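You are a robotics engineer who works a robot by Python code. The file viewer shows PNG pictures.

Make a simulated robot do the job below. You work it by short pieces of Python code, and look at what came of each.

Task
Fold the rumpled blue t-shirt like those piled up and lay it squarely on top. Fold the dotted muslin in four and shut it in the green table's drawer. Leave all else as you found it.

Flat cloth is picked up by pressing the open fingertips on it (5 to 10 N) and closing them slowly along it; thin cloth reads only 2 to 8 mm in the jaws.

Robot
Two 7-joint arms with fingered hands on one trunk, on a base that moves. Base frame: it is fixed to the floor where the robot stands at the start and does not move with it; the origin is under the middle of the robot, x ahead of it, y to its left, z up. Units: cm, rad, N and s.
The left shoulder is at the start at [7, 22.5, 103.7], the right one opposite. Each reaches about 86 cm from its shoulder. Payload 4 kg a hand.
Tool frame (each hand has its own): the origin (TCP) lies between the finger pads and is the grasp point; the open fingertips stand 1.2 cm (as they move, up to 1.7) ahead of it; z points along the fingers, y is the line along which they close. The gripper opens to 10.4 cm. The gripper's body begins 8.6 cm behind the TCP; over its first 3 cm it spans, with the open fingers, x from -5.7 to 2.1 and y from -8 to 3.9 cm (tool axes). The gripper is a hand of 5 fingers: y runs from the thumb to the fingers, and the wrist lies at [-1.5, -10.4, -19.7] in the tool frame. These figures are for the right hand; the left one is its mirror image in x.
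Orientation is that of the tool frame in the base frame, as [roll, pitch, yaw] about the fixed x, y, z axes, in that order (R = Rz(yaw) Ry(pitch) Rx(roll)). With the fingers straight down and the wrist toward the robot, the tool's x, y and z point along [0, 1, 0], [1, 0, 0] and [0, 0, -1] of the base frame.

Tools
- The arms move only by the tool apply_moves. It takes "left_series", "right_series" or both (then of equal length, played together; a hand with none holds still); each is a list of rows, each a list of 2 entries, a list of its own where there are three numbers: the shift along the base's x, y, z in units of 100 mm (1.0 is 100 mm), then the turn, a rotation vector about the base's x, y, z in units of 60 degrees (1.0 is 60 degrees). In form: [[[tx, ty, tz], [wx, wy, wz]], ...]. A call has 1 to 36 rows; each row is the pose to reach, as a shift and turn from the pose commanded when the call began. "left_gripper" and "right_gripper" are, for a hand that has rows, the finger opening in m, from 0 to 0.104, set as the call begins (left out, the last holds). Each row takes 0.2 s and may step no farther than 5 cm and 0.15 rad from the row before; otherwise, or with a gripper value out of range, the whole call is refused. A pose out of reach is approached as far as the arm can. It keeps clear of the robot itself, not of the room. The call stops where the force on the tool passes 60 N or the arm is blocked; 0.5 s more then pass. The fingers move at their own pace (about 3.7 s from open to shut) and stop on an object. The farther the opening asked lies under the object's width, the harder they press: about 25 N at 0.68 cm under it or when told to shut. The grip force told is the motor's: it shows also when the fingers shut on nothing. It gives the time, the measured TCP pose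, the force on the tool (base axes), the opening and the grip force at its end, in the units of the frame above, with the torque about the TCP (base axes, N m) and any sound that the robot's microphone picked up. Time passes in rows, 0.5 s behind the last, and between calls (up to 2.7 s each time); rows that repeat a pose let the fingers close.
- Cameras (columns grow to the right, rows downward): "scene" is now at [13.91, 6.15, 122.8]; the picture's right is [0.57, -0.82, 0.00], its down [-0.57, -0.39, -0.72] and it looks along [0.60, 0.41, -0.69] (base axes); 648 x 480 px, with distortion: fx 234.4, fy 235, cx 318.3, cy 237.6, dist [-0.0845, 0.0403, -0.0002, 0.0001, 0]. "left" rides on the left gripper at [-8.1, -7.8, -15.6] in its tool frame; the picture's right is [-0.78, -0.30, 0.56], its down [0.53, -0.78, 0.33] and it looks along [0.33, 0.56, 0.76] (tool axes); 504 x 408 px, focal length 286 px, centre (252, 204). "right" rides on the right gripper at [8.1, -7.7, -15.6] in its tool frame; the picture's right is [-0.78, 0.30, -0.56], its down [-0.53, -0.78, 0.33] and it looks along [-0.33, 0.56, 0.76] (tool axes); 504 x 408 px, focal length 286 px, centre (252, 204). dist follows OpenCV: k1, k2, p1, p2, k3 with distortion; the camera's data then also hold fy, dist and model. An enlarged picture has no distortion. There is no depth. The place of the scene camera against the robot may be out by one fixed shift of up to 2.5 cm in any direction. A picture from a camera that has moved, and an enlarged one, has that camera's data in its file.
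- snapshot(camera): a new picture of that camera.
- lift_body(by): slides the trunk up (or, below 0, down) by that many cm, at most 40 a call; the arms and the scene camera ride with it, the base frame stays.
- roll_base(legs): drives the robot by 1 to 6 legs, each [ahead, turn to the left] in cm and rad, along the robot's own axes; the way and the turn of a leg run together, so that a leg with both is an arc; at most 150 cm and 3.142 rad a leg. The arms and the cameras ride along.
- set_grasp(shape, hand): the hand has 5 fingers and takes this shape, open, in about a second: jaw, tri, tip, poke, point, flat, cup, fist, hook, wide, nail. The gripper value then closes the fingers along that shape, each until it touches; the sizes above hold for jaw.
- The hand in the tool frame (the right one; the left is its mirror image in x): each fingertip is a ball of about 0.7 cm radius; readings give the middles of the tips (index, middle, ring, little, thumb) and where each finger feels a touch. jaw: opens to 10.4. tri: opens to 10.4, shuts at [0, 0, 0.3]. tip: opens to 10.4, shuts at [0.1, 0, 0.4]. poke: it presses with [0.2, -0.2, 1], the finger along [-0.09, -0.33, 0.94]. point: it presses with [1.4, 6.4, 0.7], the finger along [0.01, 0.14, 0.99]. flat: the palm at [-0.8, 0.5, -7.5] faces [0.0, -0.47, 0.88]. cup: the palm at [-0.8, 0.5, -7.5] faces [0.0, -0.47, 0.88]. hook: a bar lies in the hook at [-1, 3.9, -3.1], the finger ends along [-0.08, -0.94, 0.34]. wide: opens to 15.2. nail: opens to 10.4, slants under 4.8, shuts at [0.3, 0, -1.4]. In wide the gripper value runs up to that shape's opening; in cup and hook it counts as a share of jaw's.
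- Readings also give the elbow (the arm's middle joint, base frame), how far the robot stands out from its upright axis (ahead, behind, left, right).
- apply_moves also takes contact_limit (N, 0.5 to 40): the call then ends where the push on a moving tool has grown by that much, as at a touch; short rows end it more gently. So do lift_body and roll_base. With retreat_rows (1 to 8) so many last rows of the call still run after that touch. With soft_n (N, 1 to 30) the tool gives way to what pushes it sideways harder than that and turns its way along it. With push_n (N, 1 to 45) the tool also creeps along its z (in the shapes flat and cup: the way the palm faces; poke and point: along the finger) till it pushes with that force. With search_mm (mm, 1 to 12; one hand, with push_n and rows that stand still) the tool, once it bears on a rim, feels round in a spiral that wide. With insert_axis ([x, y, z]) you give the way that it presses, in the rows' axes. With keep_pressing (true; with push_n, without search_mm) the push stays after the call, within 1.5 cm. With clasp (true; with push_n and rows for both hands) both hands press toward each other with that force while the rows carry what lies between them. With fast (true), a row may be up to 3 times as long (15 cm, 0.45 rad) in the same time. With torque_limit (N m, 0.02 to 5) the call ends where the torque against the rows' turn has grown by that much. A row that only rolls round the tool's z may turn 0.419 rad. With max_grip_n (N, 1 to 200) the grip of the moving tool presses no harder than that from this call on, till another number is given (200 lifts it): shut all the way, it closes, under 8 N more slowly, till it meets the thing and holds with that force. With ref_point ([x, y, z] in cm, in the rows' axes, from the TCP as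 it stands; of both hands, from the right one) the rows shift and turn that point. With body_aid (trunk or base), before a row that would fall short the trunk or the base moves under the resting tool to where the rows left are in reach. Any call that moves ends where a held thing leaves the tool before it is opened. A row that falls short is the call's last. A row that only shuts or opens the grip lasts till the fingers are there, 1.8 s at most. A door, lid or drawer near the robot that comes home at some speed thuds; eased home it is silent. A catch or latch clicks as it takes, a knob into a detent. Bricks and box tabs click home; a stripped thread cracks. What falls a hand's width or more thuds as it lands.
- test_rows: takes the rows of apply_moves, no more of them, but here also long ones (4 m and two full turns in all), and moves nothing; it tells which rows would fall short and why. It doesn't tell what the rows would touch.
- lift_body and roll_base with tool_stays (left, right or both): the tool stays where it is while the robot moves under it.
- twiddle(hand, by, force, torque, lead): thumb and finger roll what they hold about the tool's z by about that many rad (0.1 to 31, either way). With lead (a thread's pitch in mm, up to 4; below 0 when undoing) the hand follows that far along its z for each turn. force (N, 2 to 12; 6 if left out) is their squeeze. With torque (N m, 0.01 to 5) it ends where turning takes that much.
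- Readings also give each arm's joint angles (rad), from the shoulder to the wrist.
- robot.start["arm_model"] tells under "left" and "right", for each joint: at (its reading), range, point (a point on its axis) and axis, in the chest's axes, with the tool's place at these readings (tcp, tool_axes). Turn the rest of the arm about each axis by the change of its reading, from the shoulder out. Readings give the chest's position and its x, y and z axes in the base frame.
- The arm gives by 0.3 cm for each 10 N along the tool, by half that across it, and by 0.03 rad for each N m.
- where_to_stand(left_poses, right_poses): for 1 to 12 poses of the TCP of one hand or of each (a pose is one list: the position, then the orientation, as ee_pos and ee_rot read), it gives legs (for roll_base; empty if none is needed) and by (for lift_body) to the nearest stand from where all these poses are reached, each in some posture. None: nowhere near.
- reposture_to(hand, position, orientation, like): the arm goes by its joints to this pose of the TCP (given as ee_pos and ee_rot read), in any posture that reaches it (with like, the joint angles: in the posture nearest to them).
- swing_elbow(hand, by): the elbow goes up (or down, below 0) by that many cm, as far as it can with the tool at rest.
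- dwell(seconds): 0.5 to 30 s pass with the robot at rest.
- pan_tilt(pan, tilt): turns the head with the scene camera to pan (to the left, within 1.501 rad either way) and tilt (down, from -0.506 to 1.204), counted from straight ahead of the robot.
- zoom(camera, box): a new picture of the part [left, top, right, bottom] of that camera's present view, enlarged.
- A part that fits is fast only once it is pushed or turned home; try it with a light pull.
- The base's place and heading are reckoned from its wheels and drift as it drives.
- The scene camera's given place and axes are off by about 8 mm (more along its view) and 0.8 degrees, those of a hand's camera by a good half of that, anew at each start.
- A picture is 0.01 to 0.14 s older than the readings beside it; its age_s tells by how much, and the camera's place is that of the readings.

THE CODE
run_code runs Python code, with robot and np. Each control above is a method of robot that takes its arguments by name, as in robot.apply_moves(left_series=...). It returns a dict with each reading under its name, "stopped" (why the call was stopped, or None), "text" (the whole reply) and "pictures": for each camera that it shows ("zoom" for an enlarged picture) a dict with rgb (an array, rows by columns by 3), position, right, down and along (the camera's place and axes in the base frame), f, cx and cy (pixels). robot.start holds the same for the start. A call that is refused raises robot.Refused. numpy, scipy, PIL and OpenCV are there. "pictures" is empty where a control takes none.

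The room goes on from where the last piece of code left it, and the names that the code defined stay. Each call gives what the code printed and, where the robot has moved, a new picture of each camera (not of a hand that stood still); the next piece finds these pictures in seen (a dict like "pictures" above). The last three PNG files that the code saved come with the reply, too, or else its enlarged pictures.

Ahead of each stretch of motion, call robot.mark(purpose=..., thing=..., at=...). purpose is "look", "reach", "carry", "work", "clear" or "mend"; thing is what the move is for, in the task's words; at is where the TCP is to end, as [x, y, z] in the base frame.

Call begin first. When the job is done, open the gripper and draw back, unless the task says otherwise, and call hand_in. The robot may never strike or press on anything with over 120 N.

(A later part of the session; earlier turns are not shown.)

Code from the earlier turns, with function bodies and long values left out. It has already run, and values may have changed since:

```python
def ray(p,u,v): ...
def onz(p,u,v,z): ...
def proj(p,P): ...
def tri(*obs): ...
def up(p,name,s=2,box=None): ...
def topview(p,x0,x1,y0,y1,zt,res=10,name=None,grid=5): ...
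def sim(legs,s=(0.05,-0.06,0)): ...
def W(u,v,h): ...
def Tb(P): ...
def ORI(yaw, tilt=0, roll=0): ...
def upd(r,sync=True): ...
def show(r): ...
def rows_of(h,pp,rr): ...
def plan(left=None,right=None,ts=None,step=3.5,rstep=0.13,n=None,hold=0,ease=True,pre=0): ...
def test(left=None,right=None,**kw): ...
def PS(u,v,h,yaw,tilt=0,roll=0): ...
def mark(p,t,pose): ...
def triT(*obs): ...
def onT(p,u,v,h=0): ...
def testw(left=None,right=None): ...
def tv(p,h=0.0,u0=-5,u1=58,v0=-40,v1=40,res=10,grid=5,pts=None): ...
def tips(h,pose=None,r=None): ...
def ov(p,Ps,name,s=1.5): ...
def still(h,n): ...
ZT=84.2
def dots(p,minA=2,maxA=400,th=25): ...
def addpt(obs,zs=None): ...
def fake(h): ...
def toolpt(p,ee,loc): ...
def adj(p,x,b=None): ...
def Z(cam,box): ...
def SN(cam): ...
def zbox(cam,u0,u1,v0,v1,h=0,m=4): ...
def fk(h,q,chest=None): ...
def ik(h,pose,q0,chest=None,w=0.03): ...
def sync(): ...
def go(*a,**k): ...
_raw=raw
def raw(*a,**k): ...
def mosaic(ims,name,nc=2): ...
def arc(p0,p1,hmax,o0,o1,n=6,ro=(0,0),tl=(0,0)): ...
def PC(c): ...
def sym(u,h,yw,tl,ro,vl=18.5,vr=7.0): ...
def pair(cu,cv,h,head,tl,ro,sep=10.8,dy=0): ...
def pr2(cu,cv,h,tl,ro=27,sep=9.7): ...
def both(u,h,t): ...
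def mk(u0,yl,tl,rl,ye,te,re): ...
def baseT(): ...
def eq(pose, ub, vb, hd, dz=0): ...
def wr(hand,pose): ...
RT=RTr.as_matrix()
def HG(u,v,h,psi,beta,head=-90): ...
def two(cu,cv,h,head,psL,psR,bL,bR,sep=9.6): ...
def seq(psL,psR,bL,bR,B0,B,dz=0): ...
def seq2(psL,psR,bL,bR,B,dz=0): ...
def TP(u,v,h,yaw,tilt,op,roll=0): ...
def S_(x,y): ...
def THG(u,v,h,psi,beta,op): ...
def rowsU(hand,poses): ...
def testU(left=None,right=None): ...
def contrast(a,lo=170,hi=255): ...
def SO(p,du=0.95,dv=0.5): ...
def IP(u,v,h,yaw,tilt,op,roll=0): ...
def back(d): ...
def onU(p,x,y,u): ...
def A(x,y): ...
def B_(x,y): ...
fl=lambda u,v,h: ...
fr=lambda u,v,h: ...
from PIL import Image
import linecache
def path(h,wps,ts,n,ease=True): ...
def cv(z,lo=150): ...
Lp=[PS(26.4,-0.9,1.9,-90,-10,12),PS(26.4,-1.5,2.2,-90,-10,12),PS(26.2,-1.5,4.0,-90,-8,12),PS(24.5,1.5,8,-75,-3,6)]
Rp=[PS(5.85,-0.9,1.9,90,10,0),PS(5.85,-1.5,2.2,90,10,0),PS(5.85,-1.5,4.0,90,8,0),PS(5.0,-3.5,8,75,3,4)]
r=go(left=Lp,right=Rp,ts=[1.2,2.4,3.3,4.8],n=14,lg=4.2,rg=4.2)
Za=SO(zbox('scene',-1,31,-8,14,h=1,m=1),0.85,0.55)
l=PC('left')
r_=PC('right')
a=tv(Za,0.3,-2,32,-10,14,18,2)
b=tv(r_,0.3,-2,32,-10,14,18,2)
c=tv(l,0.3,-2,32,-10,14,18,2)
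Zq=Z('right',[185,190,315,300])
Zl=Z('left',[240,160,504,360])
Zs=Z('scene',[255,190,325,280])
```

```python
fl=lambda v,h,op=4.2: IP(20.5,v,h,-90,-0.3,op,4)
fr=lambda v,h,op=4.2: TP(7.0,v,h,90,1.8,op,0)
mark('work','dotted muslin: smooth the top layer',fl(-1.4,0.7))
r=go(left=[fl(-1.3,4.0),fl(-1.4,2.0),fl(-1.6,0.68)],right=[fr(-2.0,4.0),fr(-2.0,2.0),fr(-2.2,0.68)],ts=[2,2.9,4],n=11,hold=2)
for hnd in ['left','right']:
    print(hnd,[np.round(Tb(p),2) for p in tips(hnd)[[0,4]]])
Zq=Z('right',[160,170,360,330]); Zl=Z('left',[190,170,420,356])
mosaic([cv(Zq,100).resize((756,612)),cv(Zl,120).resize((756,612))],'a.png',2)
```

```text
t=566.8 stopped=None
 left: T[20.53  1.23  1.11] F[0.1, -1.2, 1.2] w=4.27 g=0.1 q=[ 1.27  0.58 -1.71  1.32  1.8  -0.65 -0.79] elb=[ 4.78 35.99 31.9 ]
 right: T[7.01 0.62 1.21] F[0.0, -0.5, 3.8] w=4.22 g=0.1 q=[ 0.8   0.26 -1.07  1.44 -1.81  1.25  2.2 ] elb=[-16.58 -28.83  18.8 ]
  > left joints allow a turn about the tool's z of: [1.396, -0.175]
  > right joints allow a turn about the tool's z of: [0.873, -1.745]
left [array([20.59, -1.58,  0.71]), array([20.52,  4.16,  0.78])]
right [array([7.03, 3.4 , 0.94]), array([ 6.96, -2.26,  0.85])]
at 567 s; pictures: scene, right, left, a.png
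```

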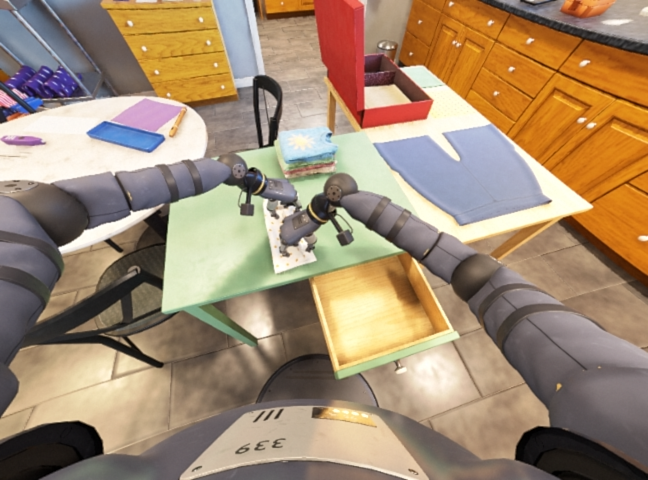

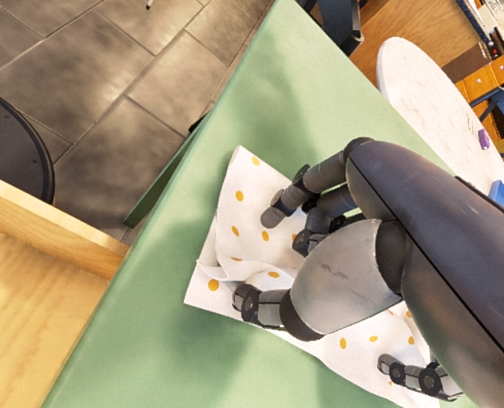

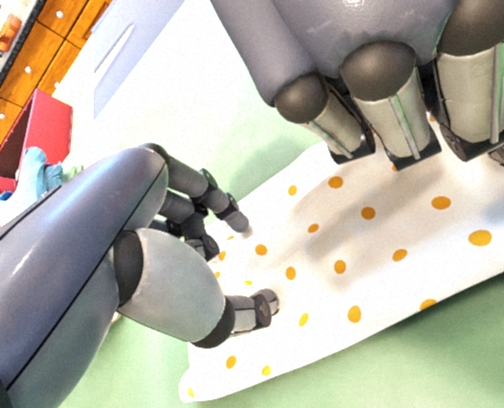

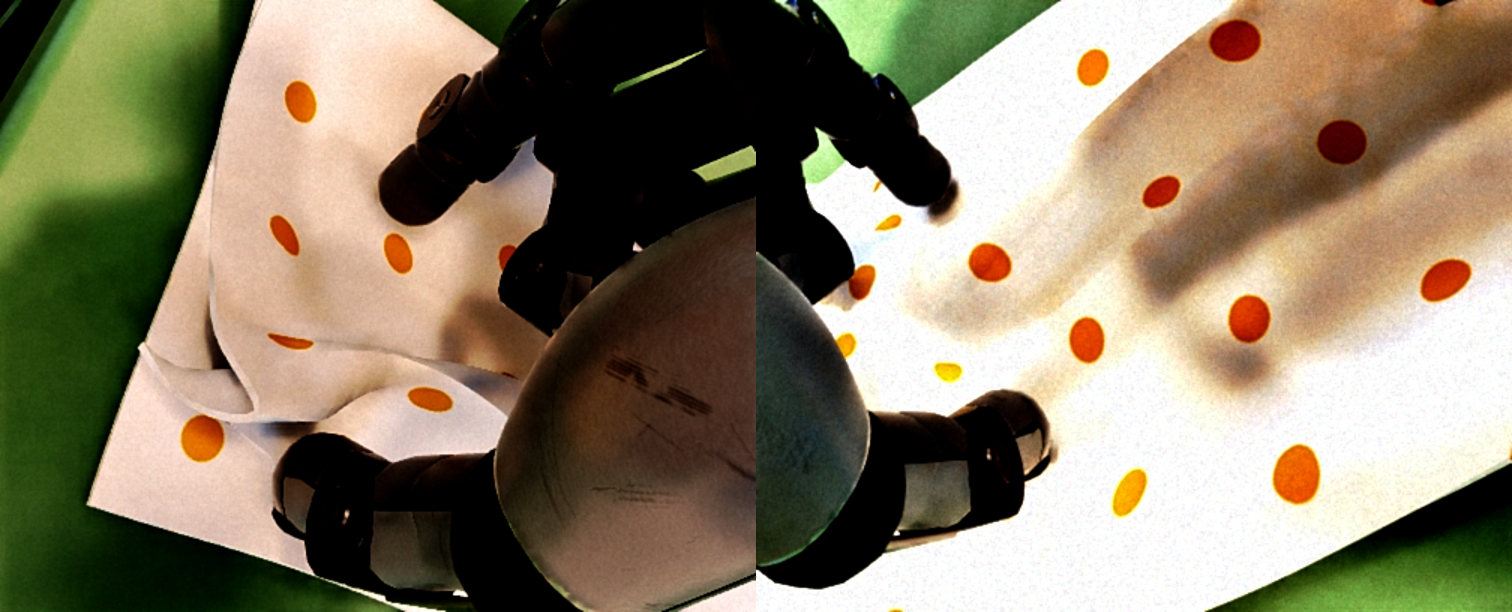

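```python
L=[IP(20.5,-1.6,0.6,-90,0.2,4.4,4),IP(20.5,-1.6,0.6,-90,0.2,6.3,4),IP(20.5,-1.6,0.6,-90,0.2,6.4,4)]
R=[TP(7.0,-2.25,0.68,90,0.8,4.4,0),TP(7.0,-2.3,0.68,90,0.8,6.3,0),TP(7.0,-2.4,0.68,90,0.8,7.0,0)]
r=go(left=L,right=R,ts=[0.6,4,5.3],n=6,hold=1,ease=False,lg=6.4,rg=7.0)
for hnd in ['left','right']:
    print(hnd,[np.round(Tb(p),2) for p in tips(hnd)[[0,4]]])
Za=SO(zbox('scene',-1,31,-8,14,h=1,m=1),0.85,0.55)
l=PC('left'); r_=PC('right')
a=tv(Za,0.3,-2,32,-10,14,18,2)
b=tv(r_,0.3,-2,32,-10,14,18,2)
c=tv(l,0.3,-2,32,-10,14,18,2)
mosaic([Image.fromarray(contrast(np.array(x),100).astype('uint8')) for x in (a,b,c)],'m.png',3)
Zq=Z('right',[160,140,385,340]); Zl=Z('left',[190,150,450,380])
mosaic([cv(Zq,100).resize((700,612)),cv(Zl,120).resize((700,612))],'a.png',2)
```

```text
t=568.7 stopped=None
 left: T[20.44  2.29  0.98] F[1.2, -1.2, 2.5] w=2.86 g=2.9 q=[ 1.26  0.61 -1.7   1.34  1.8  -0.66 -0.8 ] elb=[ 4.5  36.84 31.8 ]
 right: T[6.99 1.79 1.08] F[1.6, 0.3, 1.3] w=2.82 g=1.2 q=[ 0.81  0.23 -1.09  1.43 -1.83  1.25  2.21] elb=[-15.94 -27.91  18.89]
  > left joints allow a turn about the tool's z of: [1.396, -0.175]
  > right joints allow a turn about the tool's z of: [0.873, -1.571]
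left [array([20.36,  0.6 ,  0.78]), array([20.35,  3.74,  0.85])]
right [array([6.86, 3.7 , 0.85]), array([ 6.99, -0.19,  0.87])]
at 569 s; pictures: scene, right, left, m.png, a.png
```

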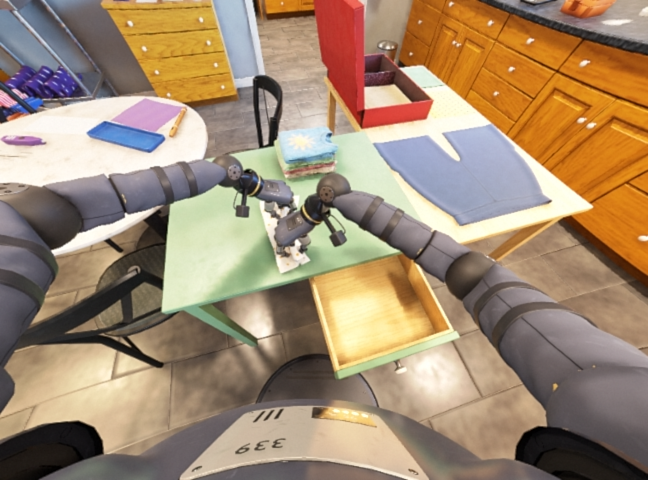

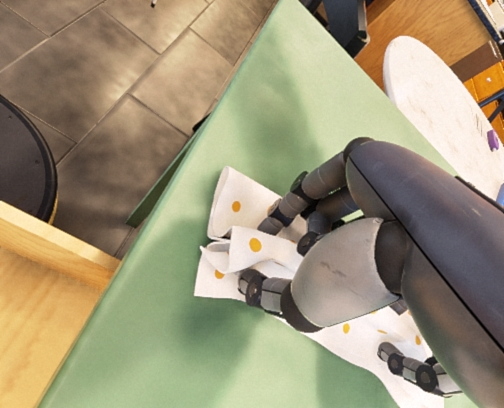

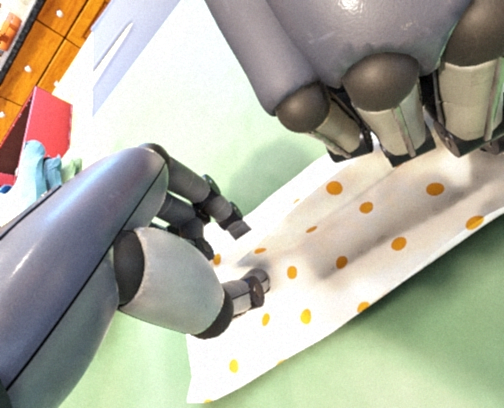

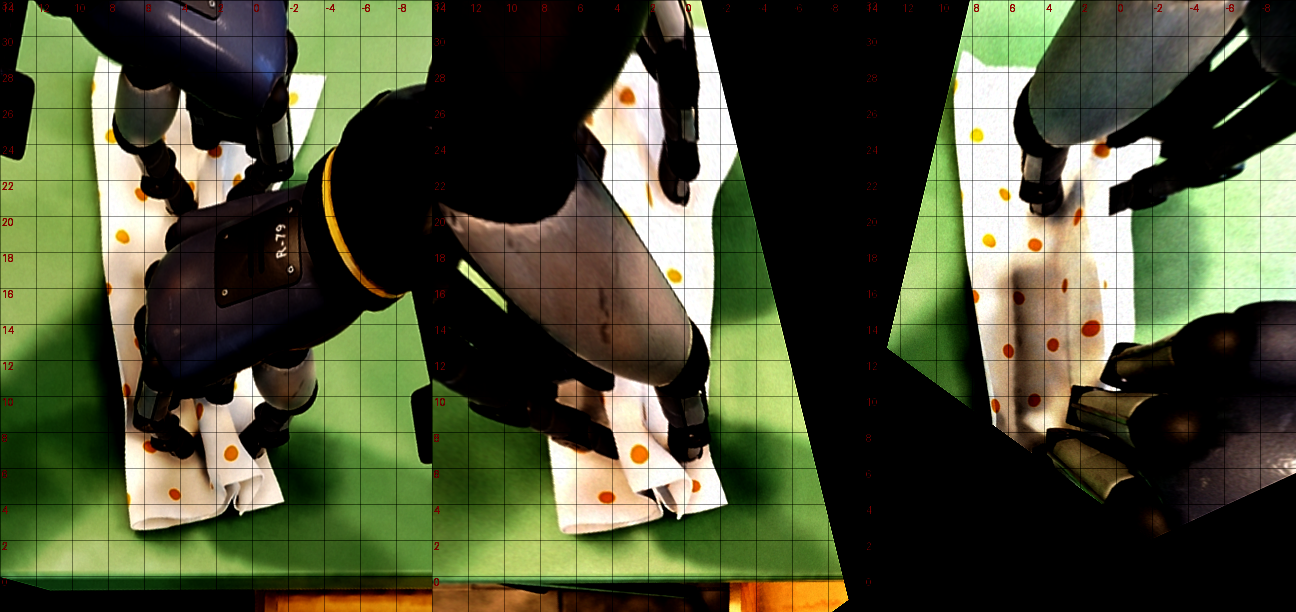

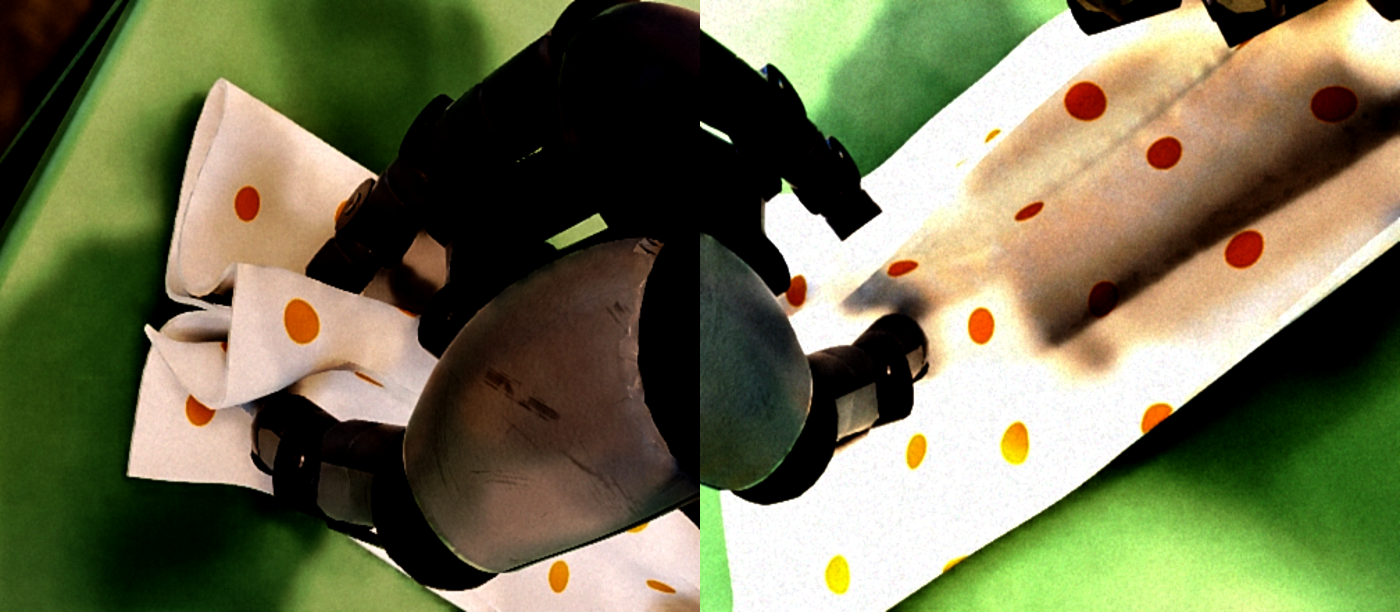

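```python
print(r['text'][:1500])
s=PC('scene'); Zs=Z('scene',[250,180,330,280]); Image.fromarray(Zs['rgb']).resize((1296,962)).save('s.png')
Zq=Z('right',[200,150,380,330]); Zl=Z('left',[130,150,310,330])
mosaic([Image.fromarray(Zq['rgb']).resize((700,612)),Image.fromarray(Zl['rgb']).resize((700,612))],'a.png',2)
```

```text
time_s: 568.7
left_ee_pos: [75.8, 55.48, 85.18]
left_ee_rot: [-3.14, -0.072, 0.145]
left_ft_force: [1.2, -1.2, 2.5]
left_torque: [0.28, 0.13, -0.08]
left_width: 2.86
left_grasp_force: 2.9
left_shape: tip
left_fingertips: [[-0.09, 1.69, 0.19], [0.75, -0.48, -5.41], [2.52, -0.61, -6.16], [3.57, -0.81, -6.71], [-0.09, -1.45, 0.13]]
left_joint angles: [1.262, 0.606, -1.702, 1.34, 1.801, -0.658, -0.801]
left_elbow: [55.1, 87.4, 116.0]
right_ee_pos: [62.56, 53.07, 85.28]
right_ee_rot: [3.129, -0.002, -2.997]
right_ft_force: [1.6, 0.3, 1.3]
right_torque: [-0.04, 0.25, 0.1]
right_width: 2.82
right_grasp_force: 1.2
right_shape: tip
right_fingertips: [[0.12, 1.9, 0.25], [-0.84, -0.32, -5.46], [-2.47, -0.69, -6.19], [-3.63, -0.71, -6.72], [0.0, -1.99, 0.18]]
right_joint angles: [0.81, 0.225, -1.086, 1.426, -1.827, 1.253, 2.215]
right_elbow: [44.1, 20.4, 103.09]
left joints allow a turn about the tool's z of: [1.396, -0.175]
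right joints allow a turn about the tool's z of: [0.873, -1.571]
trunk travel left (down, up): [-74.3, 19.7]
robot x, y, heading: [16.49, 51.98, -0.126]
stands out: [64.0, 27.0, 47.0, 36.0]
chest position: [16.52, 52.26, 124.87]
chest axes: [[0.9923, -0.1241, 0.0004], [0.1241, 0.9923, 0.0], [-0.0004, 0.0001, 1.0]]
head pan, tilt: [0.0, 1.0]
at 569 s; pictures: s.png, a.png
```

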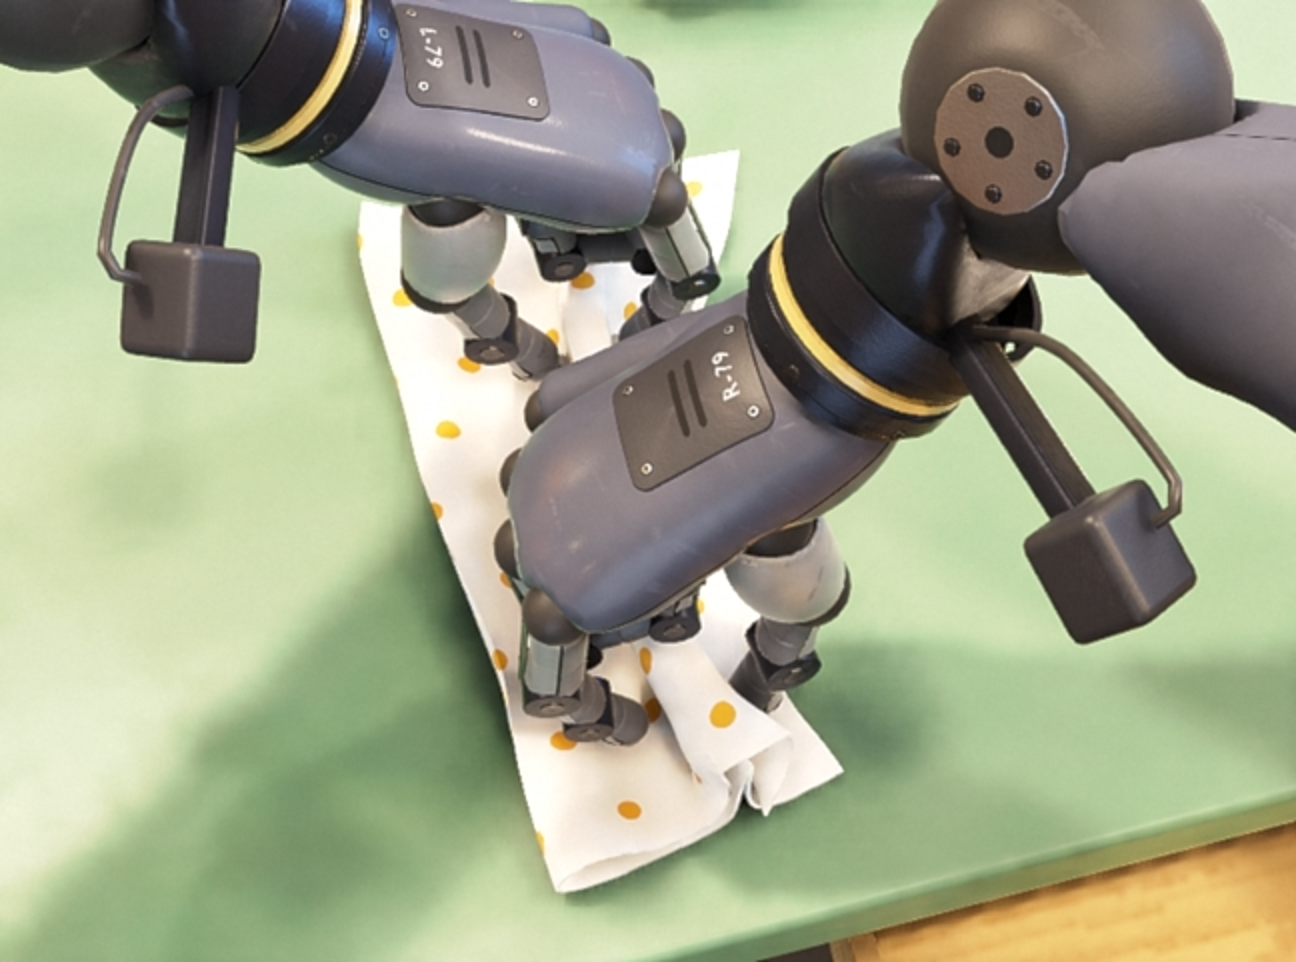

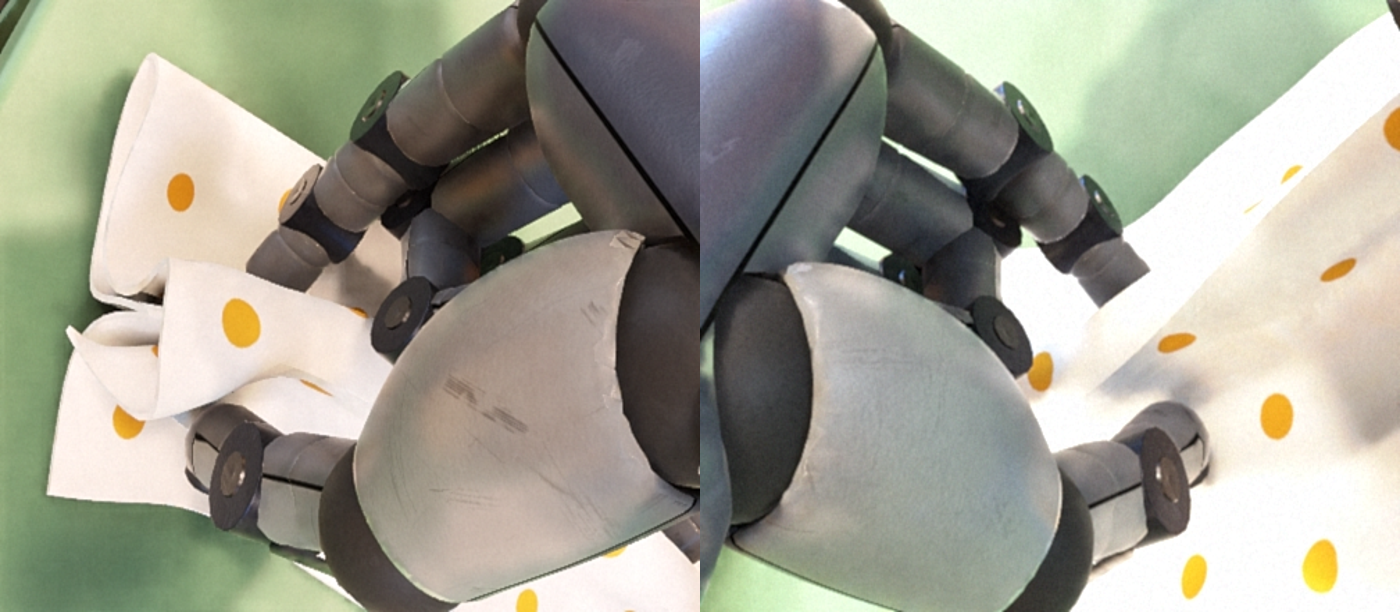

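```python
L=[PS(20.45,2.2,1.2,-90,0.2,4),PS(20.45,2.1,1.4,-90,0.2,4)]
R=[PS(7.0,1.8,1.3,90,0.8,0),PS(7.0,1.8,1.45,90,0.8,0)]
mark('mend','dotted muslin: undo the bunching',L[-1])
r=go(left=L,right=R,ts=[1,2],n=6,hold=2,ease=False)
for hnd in ['left','right']:
    print(hnd,[np.round(Tb(p),2) for p in tips(hnd)[[0,4]]], r[hnd+'_fingertips'])
Zq=Z('right',[160,140,385,340]); Zl=Z('left',[190,150,450,380])
mosaic([cv(Zq,100).resize((700,612)),cv(Zl,120).resize((700,612))],'a.png',2)
```

```text
t=571.0 stopped=None
 left: T[20.44  2.11  1.29] F[0.1, -0.3, 0.0] w=2.65 g=0.7 q=[ 1.26  0.61 -1.7   1.35  1.8  -0.66 -0.8 ] elb=[ 4.41 36.95 31.9 ]
 right: T[7.01 1.81 1.39] F[1.1, -1.1, 1.1] w=7.11 g=0.1 q=[ 0.81  0.23 -1.09  1.43 -1.83  1.26  2.22] elb=[-15.94 -27.91  19.  ]
  > left joints allow a turn about the tool's z of: [1.396, -0.175]
  > right joints allow a turn about the tool's z of: [0.873, -1.571]
left [array([20.28,  0.04,  0.85]), array([20.43,  3.96,  1.1 ])] [[-0.19, 2.07, 0.44], [0.88, -0.44, -4.92], [2.5, -0.74, -5.61], [3.71, -0.8, -6.18], [-0.02, -1.85, 0.18]]
right [array([6.92, 5.94, 1.12]), array([ 7.02, -2.54,  1.03])] [[0.08, 4.13, 0.33], [-0.8, -0.39, -4.79], [-2.54, -0.73, -5.5], [-3.73, -0.82, -6.15], [0.0, -4.35, 0.3]]
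at 571 s; pictures: scene, right, a.png
```

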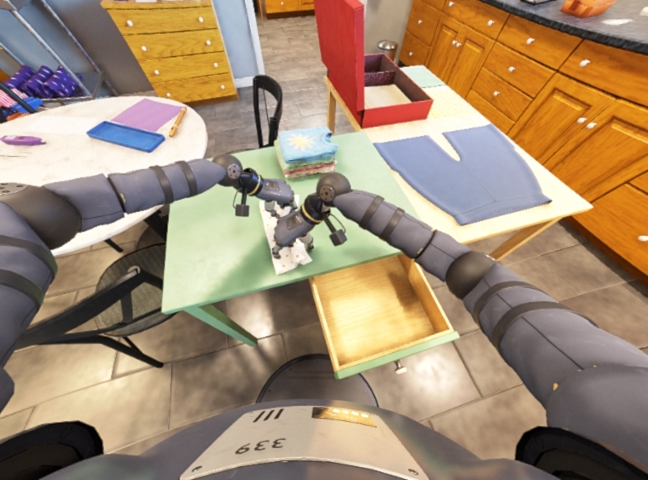

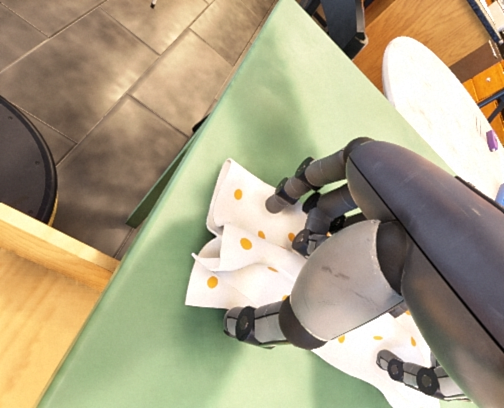

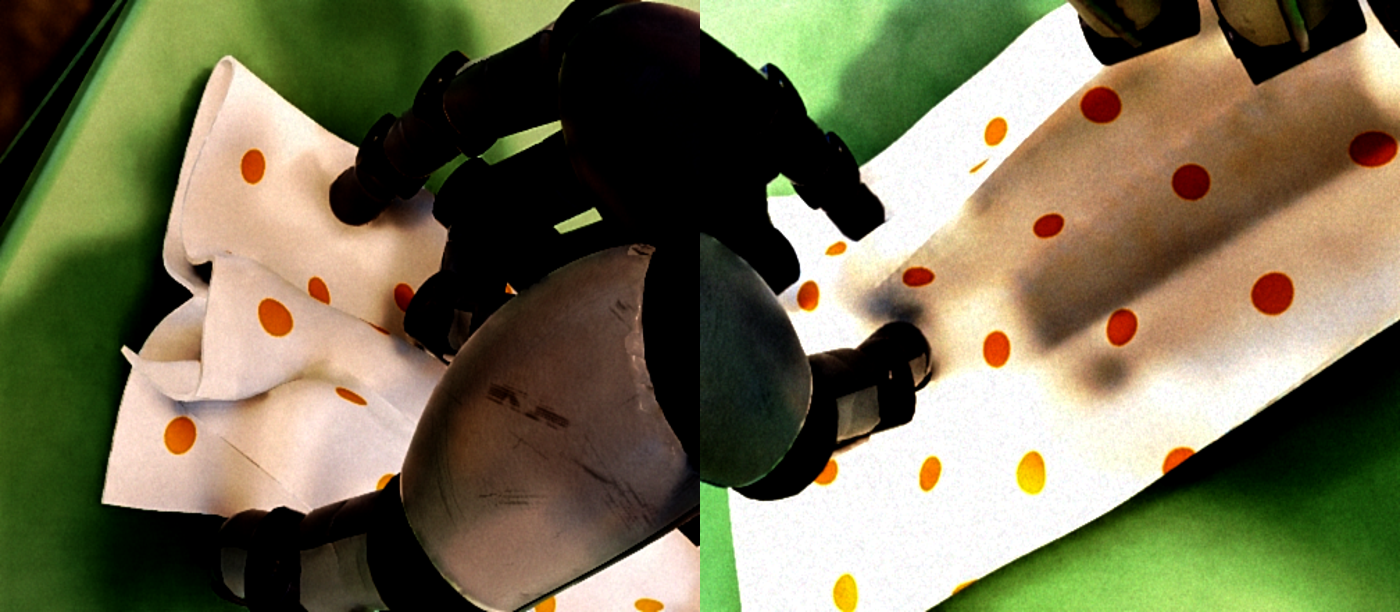

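```python
L=[PS(20.45,2.1,1.9,-90,0.2,4),PS(20.6,2.1,3.0,-90,0,4),PS(24,4,8,-75,0,5)]
R=[PS(7.0,1.8,1.9,90,0.8,0),PS(7.0,1.8,3.0,90,0.8,0),PS(5.0,-4,8.5,75,3,4)]
mark('clear','dotted muslin: let go',L[-1])
r=go(left=L,right=R,ts=[1.6,2.6,4.5],n=11)
for hnd in ['left','right']:
    print(hnd,[np.round(Tb(p),2) for p in tips(hnd)[[0,4]]], r[hnd+'_fingertips'])
def look3(u0=-2,u1=32,v0=-10,v1=14,h=0.3,res=18,lo=100):
    global Za,l,r_
    Za=SO(zbox('scene',u0+1,u1-1,v0+2,v1,h=h+0.7,m=1),0.85,0.55)
    l=PC('left'); r_=PC('right')
    ims=[tv(p,h,u0,u1,v0,v1,res,2) for p in (Za,r_,l)]
    mosaic([Image.fromarray(contrast(np.array(x),lo).astype('uint8')) for x in ims],'m.png',3)
    cv(Za,lo).resize((1296,962)).save('s.png')
look3()
```

```text
t=573.7 stopped=None
 left: T[23.96  4.02  8.02] F[-0.4, -0.1, -0.8] w=6.6 g=0.0 q=[ 1.45  0.68 -1.78  1.45  1.65 -0.64 -0.37] elb=[ 4.79 38.91 36.9 ]
 right: T[ 4.98 -4.01  8.52] F[1.9, -0.9, 1.2] w=7.28 g=0.0 q=[ 0.8   0.44 -0.95  1.73 -1.8   1.29  2.56] elb=[-19.37 -34.19  20.2 ]
  > left joints allow a turn about the tool's z of: [1.571, 0.0]
  > right joints allow a turn about the tool's z of: [0.873, -5.934]
left [array([24.96,  0.28,  7.59]), array([22.93,  7.8 ,  7.72])] [[-0.02, 3.87, 0.43], [0.91, -0.36, -4.71], [2.56, -0.73, -5.55], [3.71, -0.8, -6.18], [-0.05, -3.92, 0.3]]
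right [array([6.  , 0.05, 8.38]), array([ 3.83, -8.18,  7.96])] [[0.05, 4.17, 0.39], [-0.8, -0.39, -4.79], [-2.54, -0.73, -5.5], [-3.73, -0.82, -6.15], [0.0, -4.35, 0.3]]
at 574 s; pictures: scene, right, left, m.png, s.png
```

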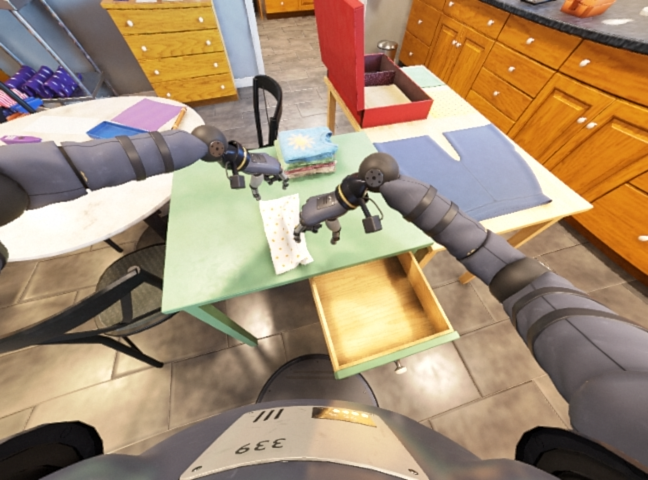

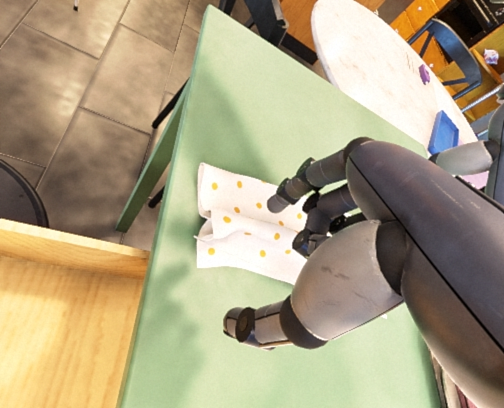

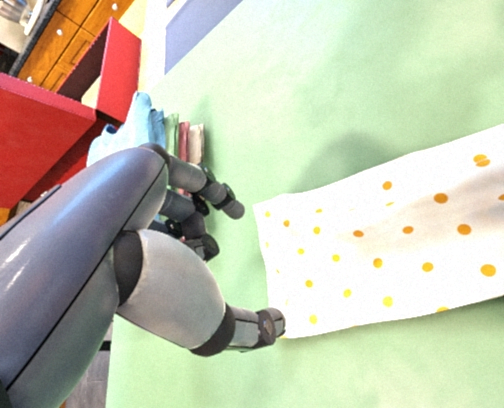

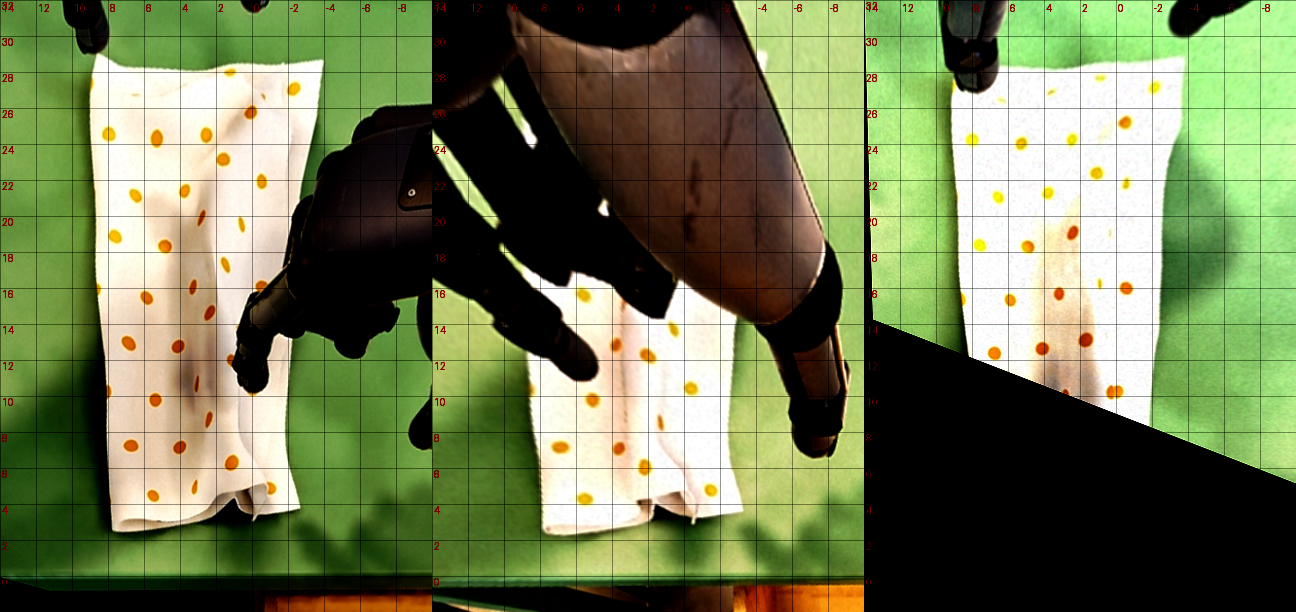

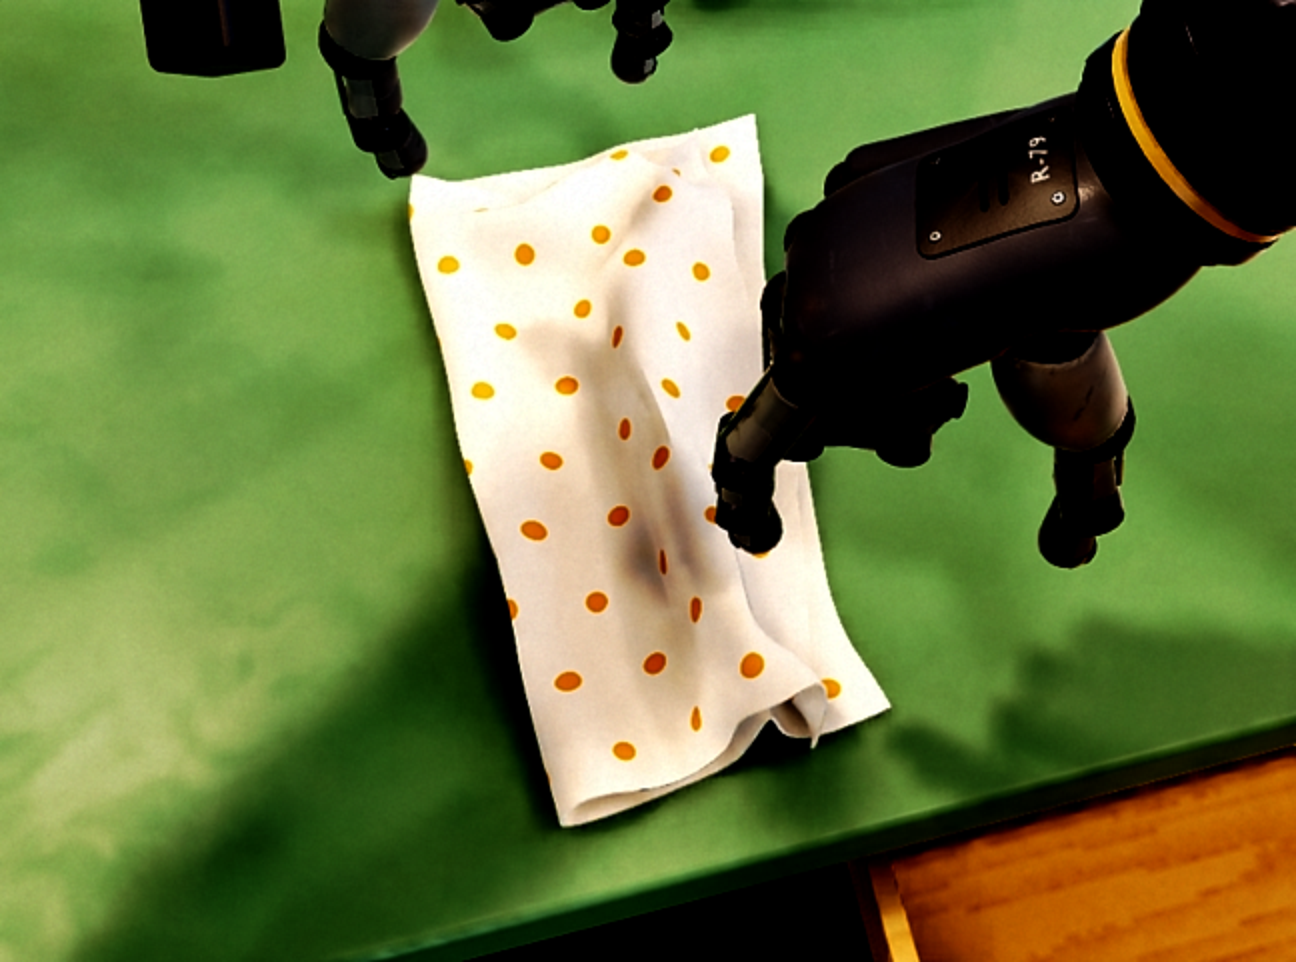

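```python
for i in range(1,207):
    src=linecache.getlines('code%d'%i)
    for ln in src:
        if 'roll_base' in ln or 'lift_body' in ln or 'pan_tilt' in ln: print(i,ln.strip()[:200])
print(baseT())
for nm in ['eq','testU','two','HG','TP','IP','raw','baseT']:
    f=globals()[nm]
    if nm=='raw': f=_raw
    c=f.__code__; print('----',nm,c.co_filename); 
    src=linecache.getlines(c.co_filename); j=c.co_firstlineno-1; out=[src[j]]
    for ln in src[j+1:]:
        if ln.startswith(' '): out.append(ln)
        else: break
    print(''.join(out))
```

```text
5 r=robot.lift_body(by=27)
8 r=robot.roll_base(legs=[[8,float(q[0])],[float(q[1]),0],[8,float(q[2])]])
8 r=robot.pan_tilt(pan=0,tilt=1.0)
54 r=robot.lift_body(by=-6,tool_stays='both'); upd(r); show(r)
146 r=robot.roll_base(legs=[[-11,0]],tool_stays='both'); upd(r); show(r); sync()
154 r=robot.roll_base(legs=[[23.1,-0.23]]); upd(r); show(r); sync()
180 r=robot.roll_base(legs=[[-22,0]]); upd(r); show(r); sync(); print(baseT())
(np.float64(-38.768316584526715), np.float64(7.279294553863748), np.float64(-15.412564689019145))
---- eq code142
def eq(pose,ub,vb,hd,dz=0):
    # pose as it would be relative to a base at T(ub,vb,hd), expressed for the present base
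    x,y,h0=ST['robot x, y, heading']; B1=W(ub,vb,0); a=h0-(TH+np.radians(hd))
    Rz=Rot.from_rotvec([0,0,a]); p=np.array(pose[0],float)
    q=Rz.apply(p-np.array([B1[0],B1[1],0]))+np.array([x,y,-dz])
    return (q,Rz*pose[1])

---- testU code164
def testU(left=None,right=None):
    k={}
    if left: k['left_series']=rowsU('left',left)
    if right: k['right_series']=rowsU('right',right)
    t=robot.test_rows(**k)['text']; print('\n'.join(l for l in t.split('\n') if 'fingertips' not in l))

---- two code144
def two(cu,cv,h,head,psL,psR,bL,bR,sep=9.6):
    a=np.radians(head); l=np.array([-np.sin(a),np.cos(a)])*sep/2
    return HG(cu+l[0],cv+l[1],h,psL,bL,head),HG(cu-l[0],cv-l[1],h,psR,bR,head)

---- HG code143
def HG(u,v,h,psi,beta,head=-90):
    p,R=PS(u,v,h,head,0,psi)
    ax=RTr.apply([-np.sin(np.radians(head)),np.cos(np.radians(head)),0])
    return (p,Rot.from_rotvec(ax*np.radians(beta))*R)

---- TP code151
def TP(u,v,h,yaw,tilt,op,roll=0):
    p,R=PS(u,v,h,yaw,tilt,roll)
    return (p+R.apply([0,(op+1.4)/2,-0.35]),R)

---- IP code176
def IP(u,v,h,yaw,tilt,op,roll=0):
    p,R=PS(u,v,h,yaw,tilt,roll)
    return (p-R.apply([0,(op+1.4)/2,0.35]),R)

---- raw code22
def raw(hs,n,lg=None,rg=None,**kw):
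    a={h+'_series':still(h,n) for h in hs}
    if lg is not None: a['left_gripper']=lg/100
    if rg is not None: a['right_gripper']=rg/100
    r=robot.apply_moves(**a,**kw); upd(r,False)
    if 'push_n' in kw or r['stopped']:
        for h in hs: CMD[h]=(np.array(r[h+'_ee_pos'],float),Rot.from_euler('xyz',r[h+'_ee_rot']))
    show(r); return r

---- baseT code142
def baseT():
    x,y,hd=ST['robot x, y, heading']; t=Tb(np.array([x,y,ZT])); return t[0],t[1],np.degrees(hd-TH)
at 574 s; pictures: none, as the robot has not moved
```

```python
from PIL import ImageDraw
def floorv(p):
    im=tv(p,-ZT,-110,10,-50,70,4,20); d=ImageDraw.Draw(im)
    for (uu,vv,col) in [(-38.8,7.3,'red'),(-53.3,11.3,'blue')]:
        x=(70-vv)*4; y=(10-uu)*4; d.ellipse([x-108,y-108,x+108,y+108],outline=col,width=2)
    return im
ims=[floorv(robot.start['pictures'][c]) for c in robot.start['pictures']]+[floorv(r_)]
print(list(robot.start['pictures']))
mosaic(ims,'f.png',2)
def pair(u,vc,h,tilt,ro=26,sep=9.6): return two(u,vc,h,0,-ro,ro,-tilt,-tilt,sep)
# check sign of tilt
pl_,pr_=pair(0,0,0,45)
print(RT.T@pl_[1].apply([0,0,1]),RT.T@pr_[1].apply([0,0,1]),RT.T@pr_[1].apply([0,1,0]))
pq=PS(0,0,0,0,45,26); print(RT.T@pq[1].apply([0,0,1]),RT.T@pq[1].apply([0,1,0]))
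```

```text
['scene', 'right', 'left']
[ 0.64 -0.44 -0.64] [ 0.64  0.44 -0.64] [ 0.71 -0.    0.71]
[ 0.64  0.44 -0.64] [ 0.71 -0.    0.71]
at 574 s; pictures: f.png
```

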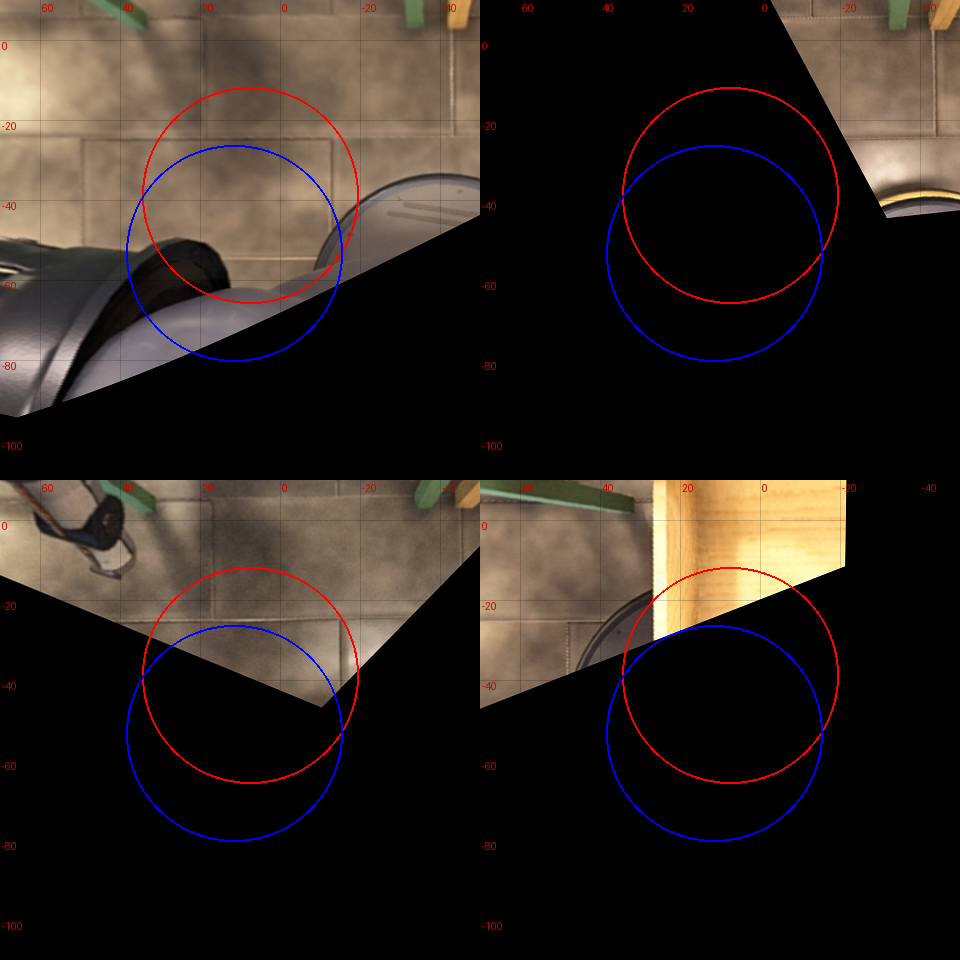

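```python
def pair(u,vc,h,tilt,ro=26,sep=9.6): return PS(u,vc+sep/2,h,0,tilt,-ro),PS(u,vc-sep/2,h,0,tilt,ro)
seq=[pair(7,2.6,5,-10,30,9),pair(6.7,2.6,1.2,-10,30,8.4),pair(0.5,2.6,1.2,-10,28,10),pair(-5,2.6,3,20),pair(-5,2.6,0.3,50),pair(-1.3,2.6,0.3,50),pair(0,2.6,12,25),pair(0,0,25,5),pair(-16,-16.5,24,0),pair(-17,-16.5,14,0),pair(-4.5,-16.5,0.5,0),pair(-9,-16.5,-3.5,0),pair(-14.5,-16.5,-9.5,0)]
u0,v0,hd0=baseT()
for back,turn in [(0,0),(10,0),(16,0),(14,-10)]:
    a=np.radians(hd0+turn/2); ub=u0-back*np.cos(a); vb=v0-back*np.sin(a)
    print('=====',back,turn,ub,vb)
    testU(left=[eq(p[0],ub,vb,hd0+turn) for p in seq],right=[eq(p[1],ub,vb,hd0+turn) for p in seq])
```

```text
===== 0 0 -38.768316584526715 7.279294553863748
left hand would fall short: row 7, 8, 9, 10, 11 (row 7: joint 4 at its end (1 is at the shoulder); short by 1.3 cm and 0.052 rad; another posture of the arm reaches the last pose; with body_aid the robot looks for a place from which the rows are in reach)
right hand would fall short: row 9, 10, 11 (row 9: joint 4 at its end (1 is at the shoulder); short by 19.1 cm and 0.07 rad; another posture of the arm reaches the last pose; with body_aid the robot looks for a place from which the rows are in reach)
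===== 10 0 -48.408688043253875 9.936969879737614
every row is in reach
===== 16 0 -54.19291091849017 11.531575075261932
every row is in reach
===== 14 -10 -51.88919395946117 12.16218067909063
right hand would fall short: row 9 (row 9: joint 3 at its end (1 is at the shoulder); short by 16.0 cm and 0.07 rad; another posture of the arm reaches the last pose; with body_aid the robot looks for a place from which the rows are in reach)
at 574 s; pictures: scene
```

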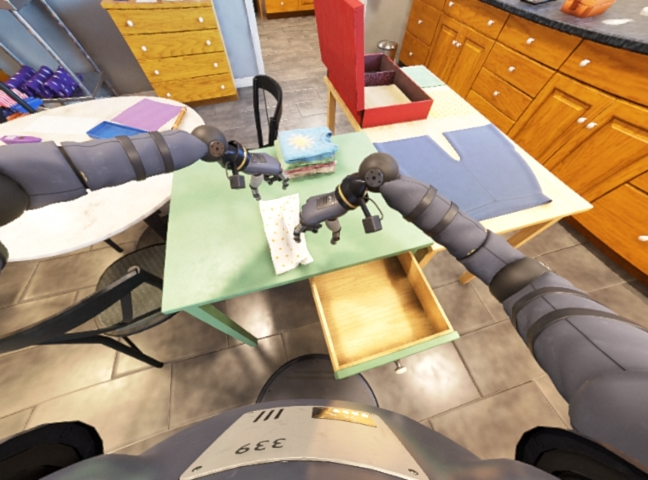

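```python
Zq=Z('right',[185,150,335,290]); Zs=SO(zbox('scene',1,14,-4,9,h=1,m=0.5),0.85,0.55)
mosaic([cv(Zq,100).resize((756,612)),cv(Zs,100).resize((826,612))],'a.png',2)
mosaic([Image.fromarray(contrast(np.array(tv(p,0.3,0,16,-5,10,40,1)),100).astype('uint8')) for p in (Zs,Zq)],'m.png',2)
```

```text
at 574 s; pictures: a.png, m.png
```

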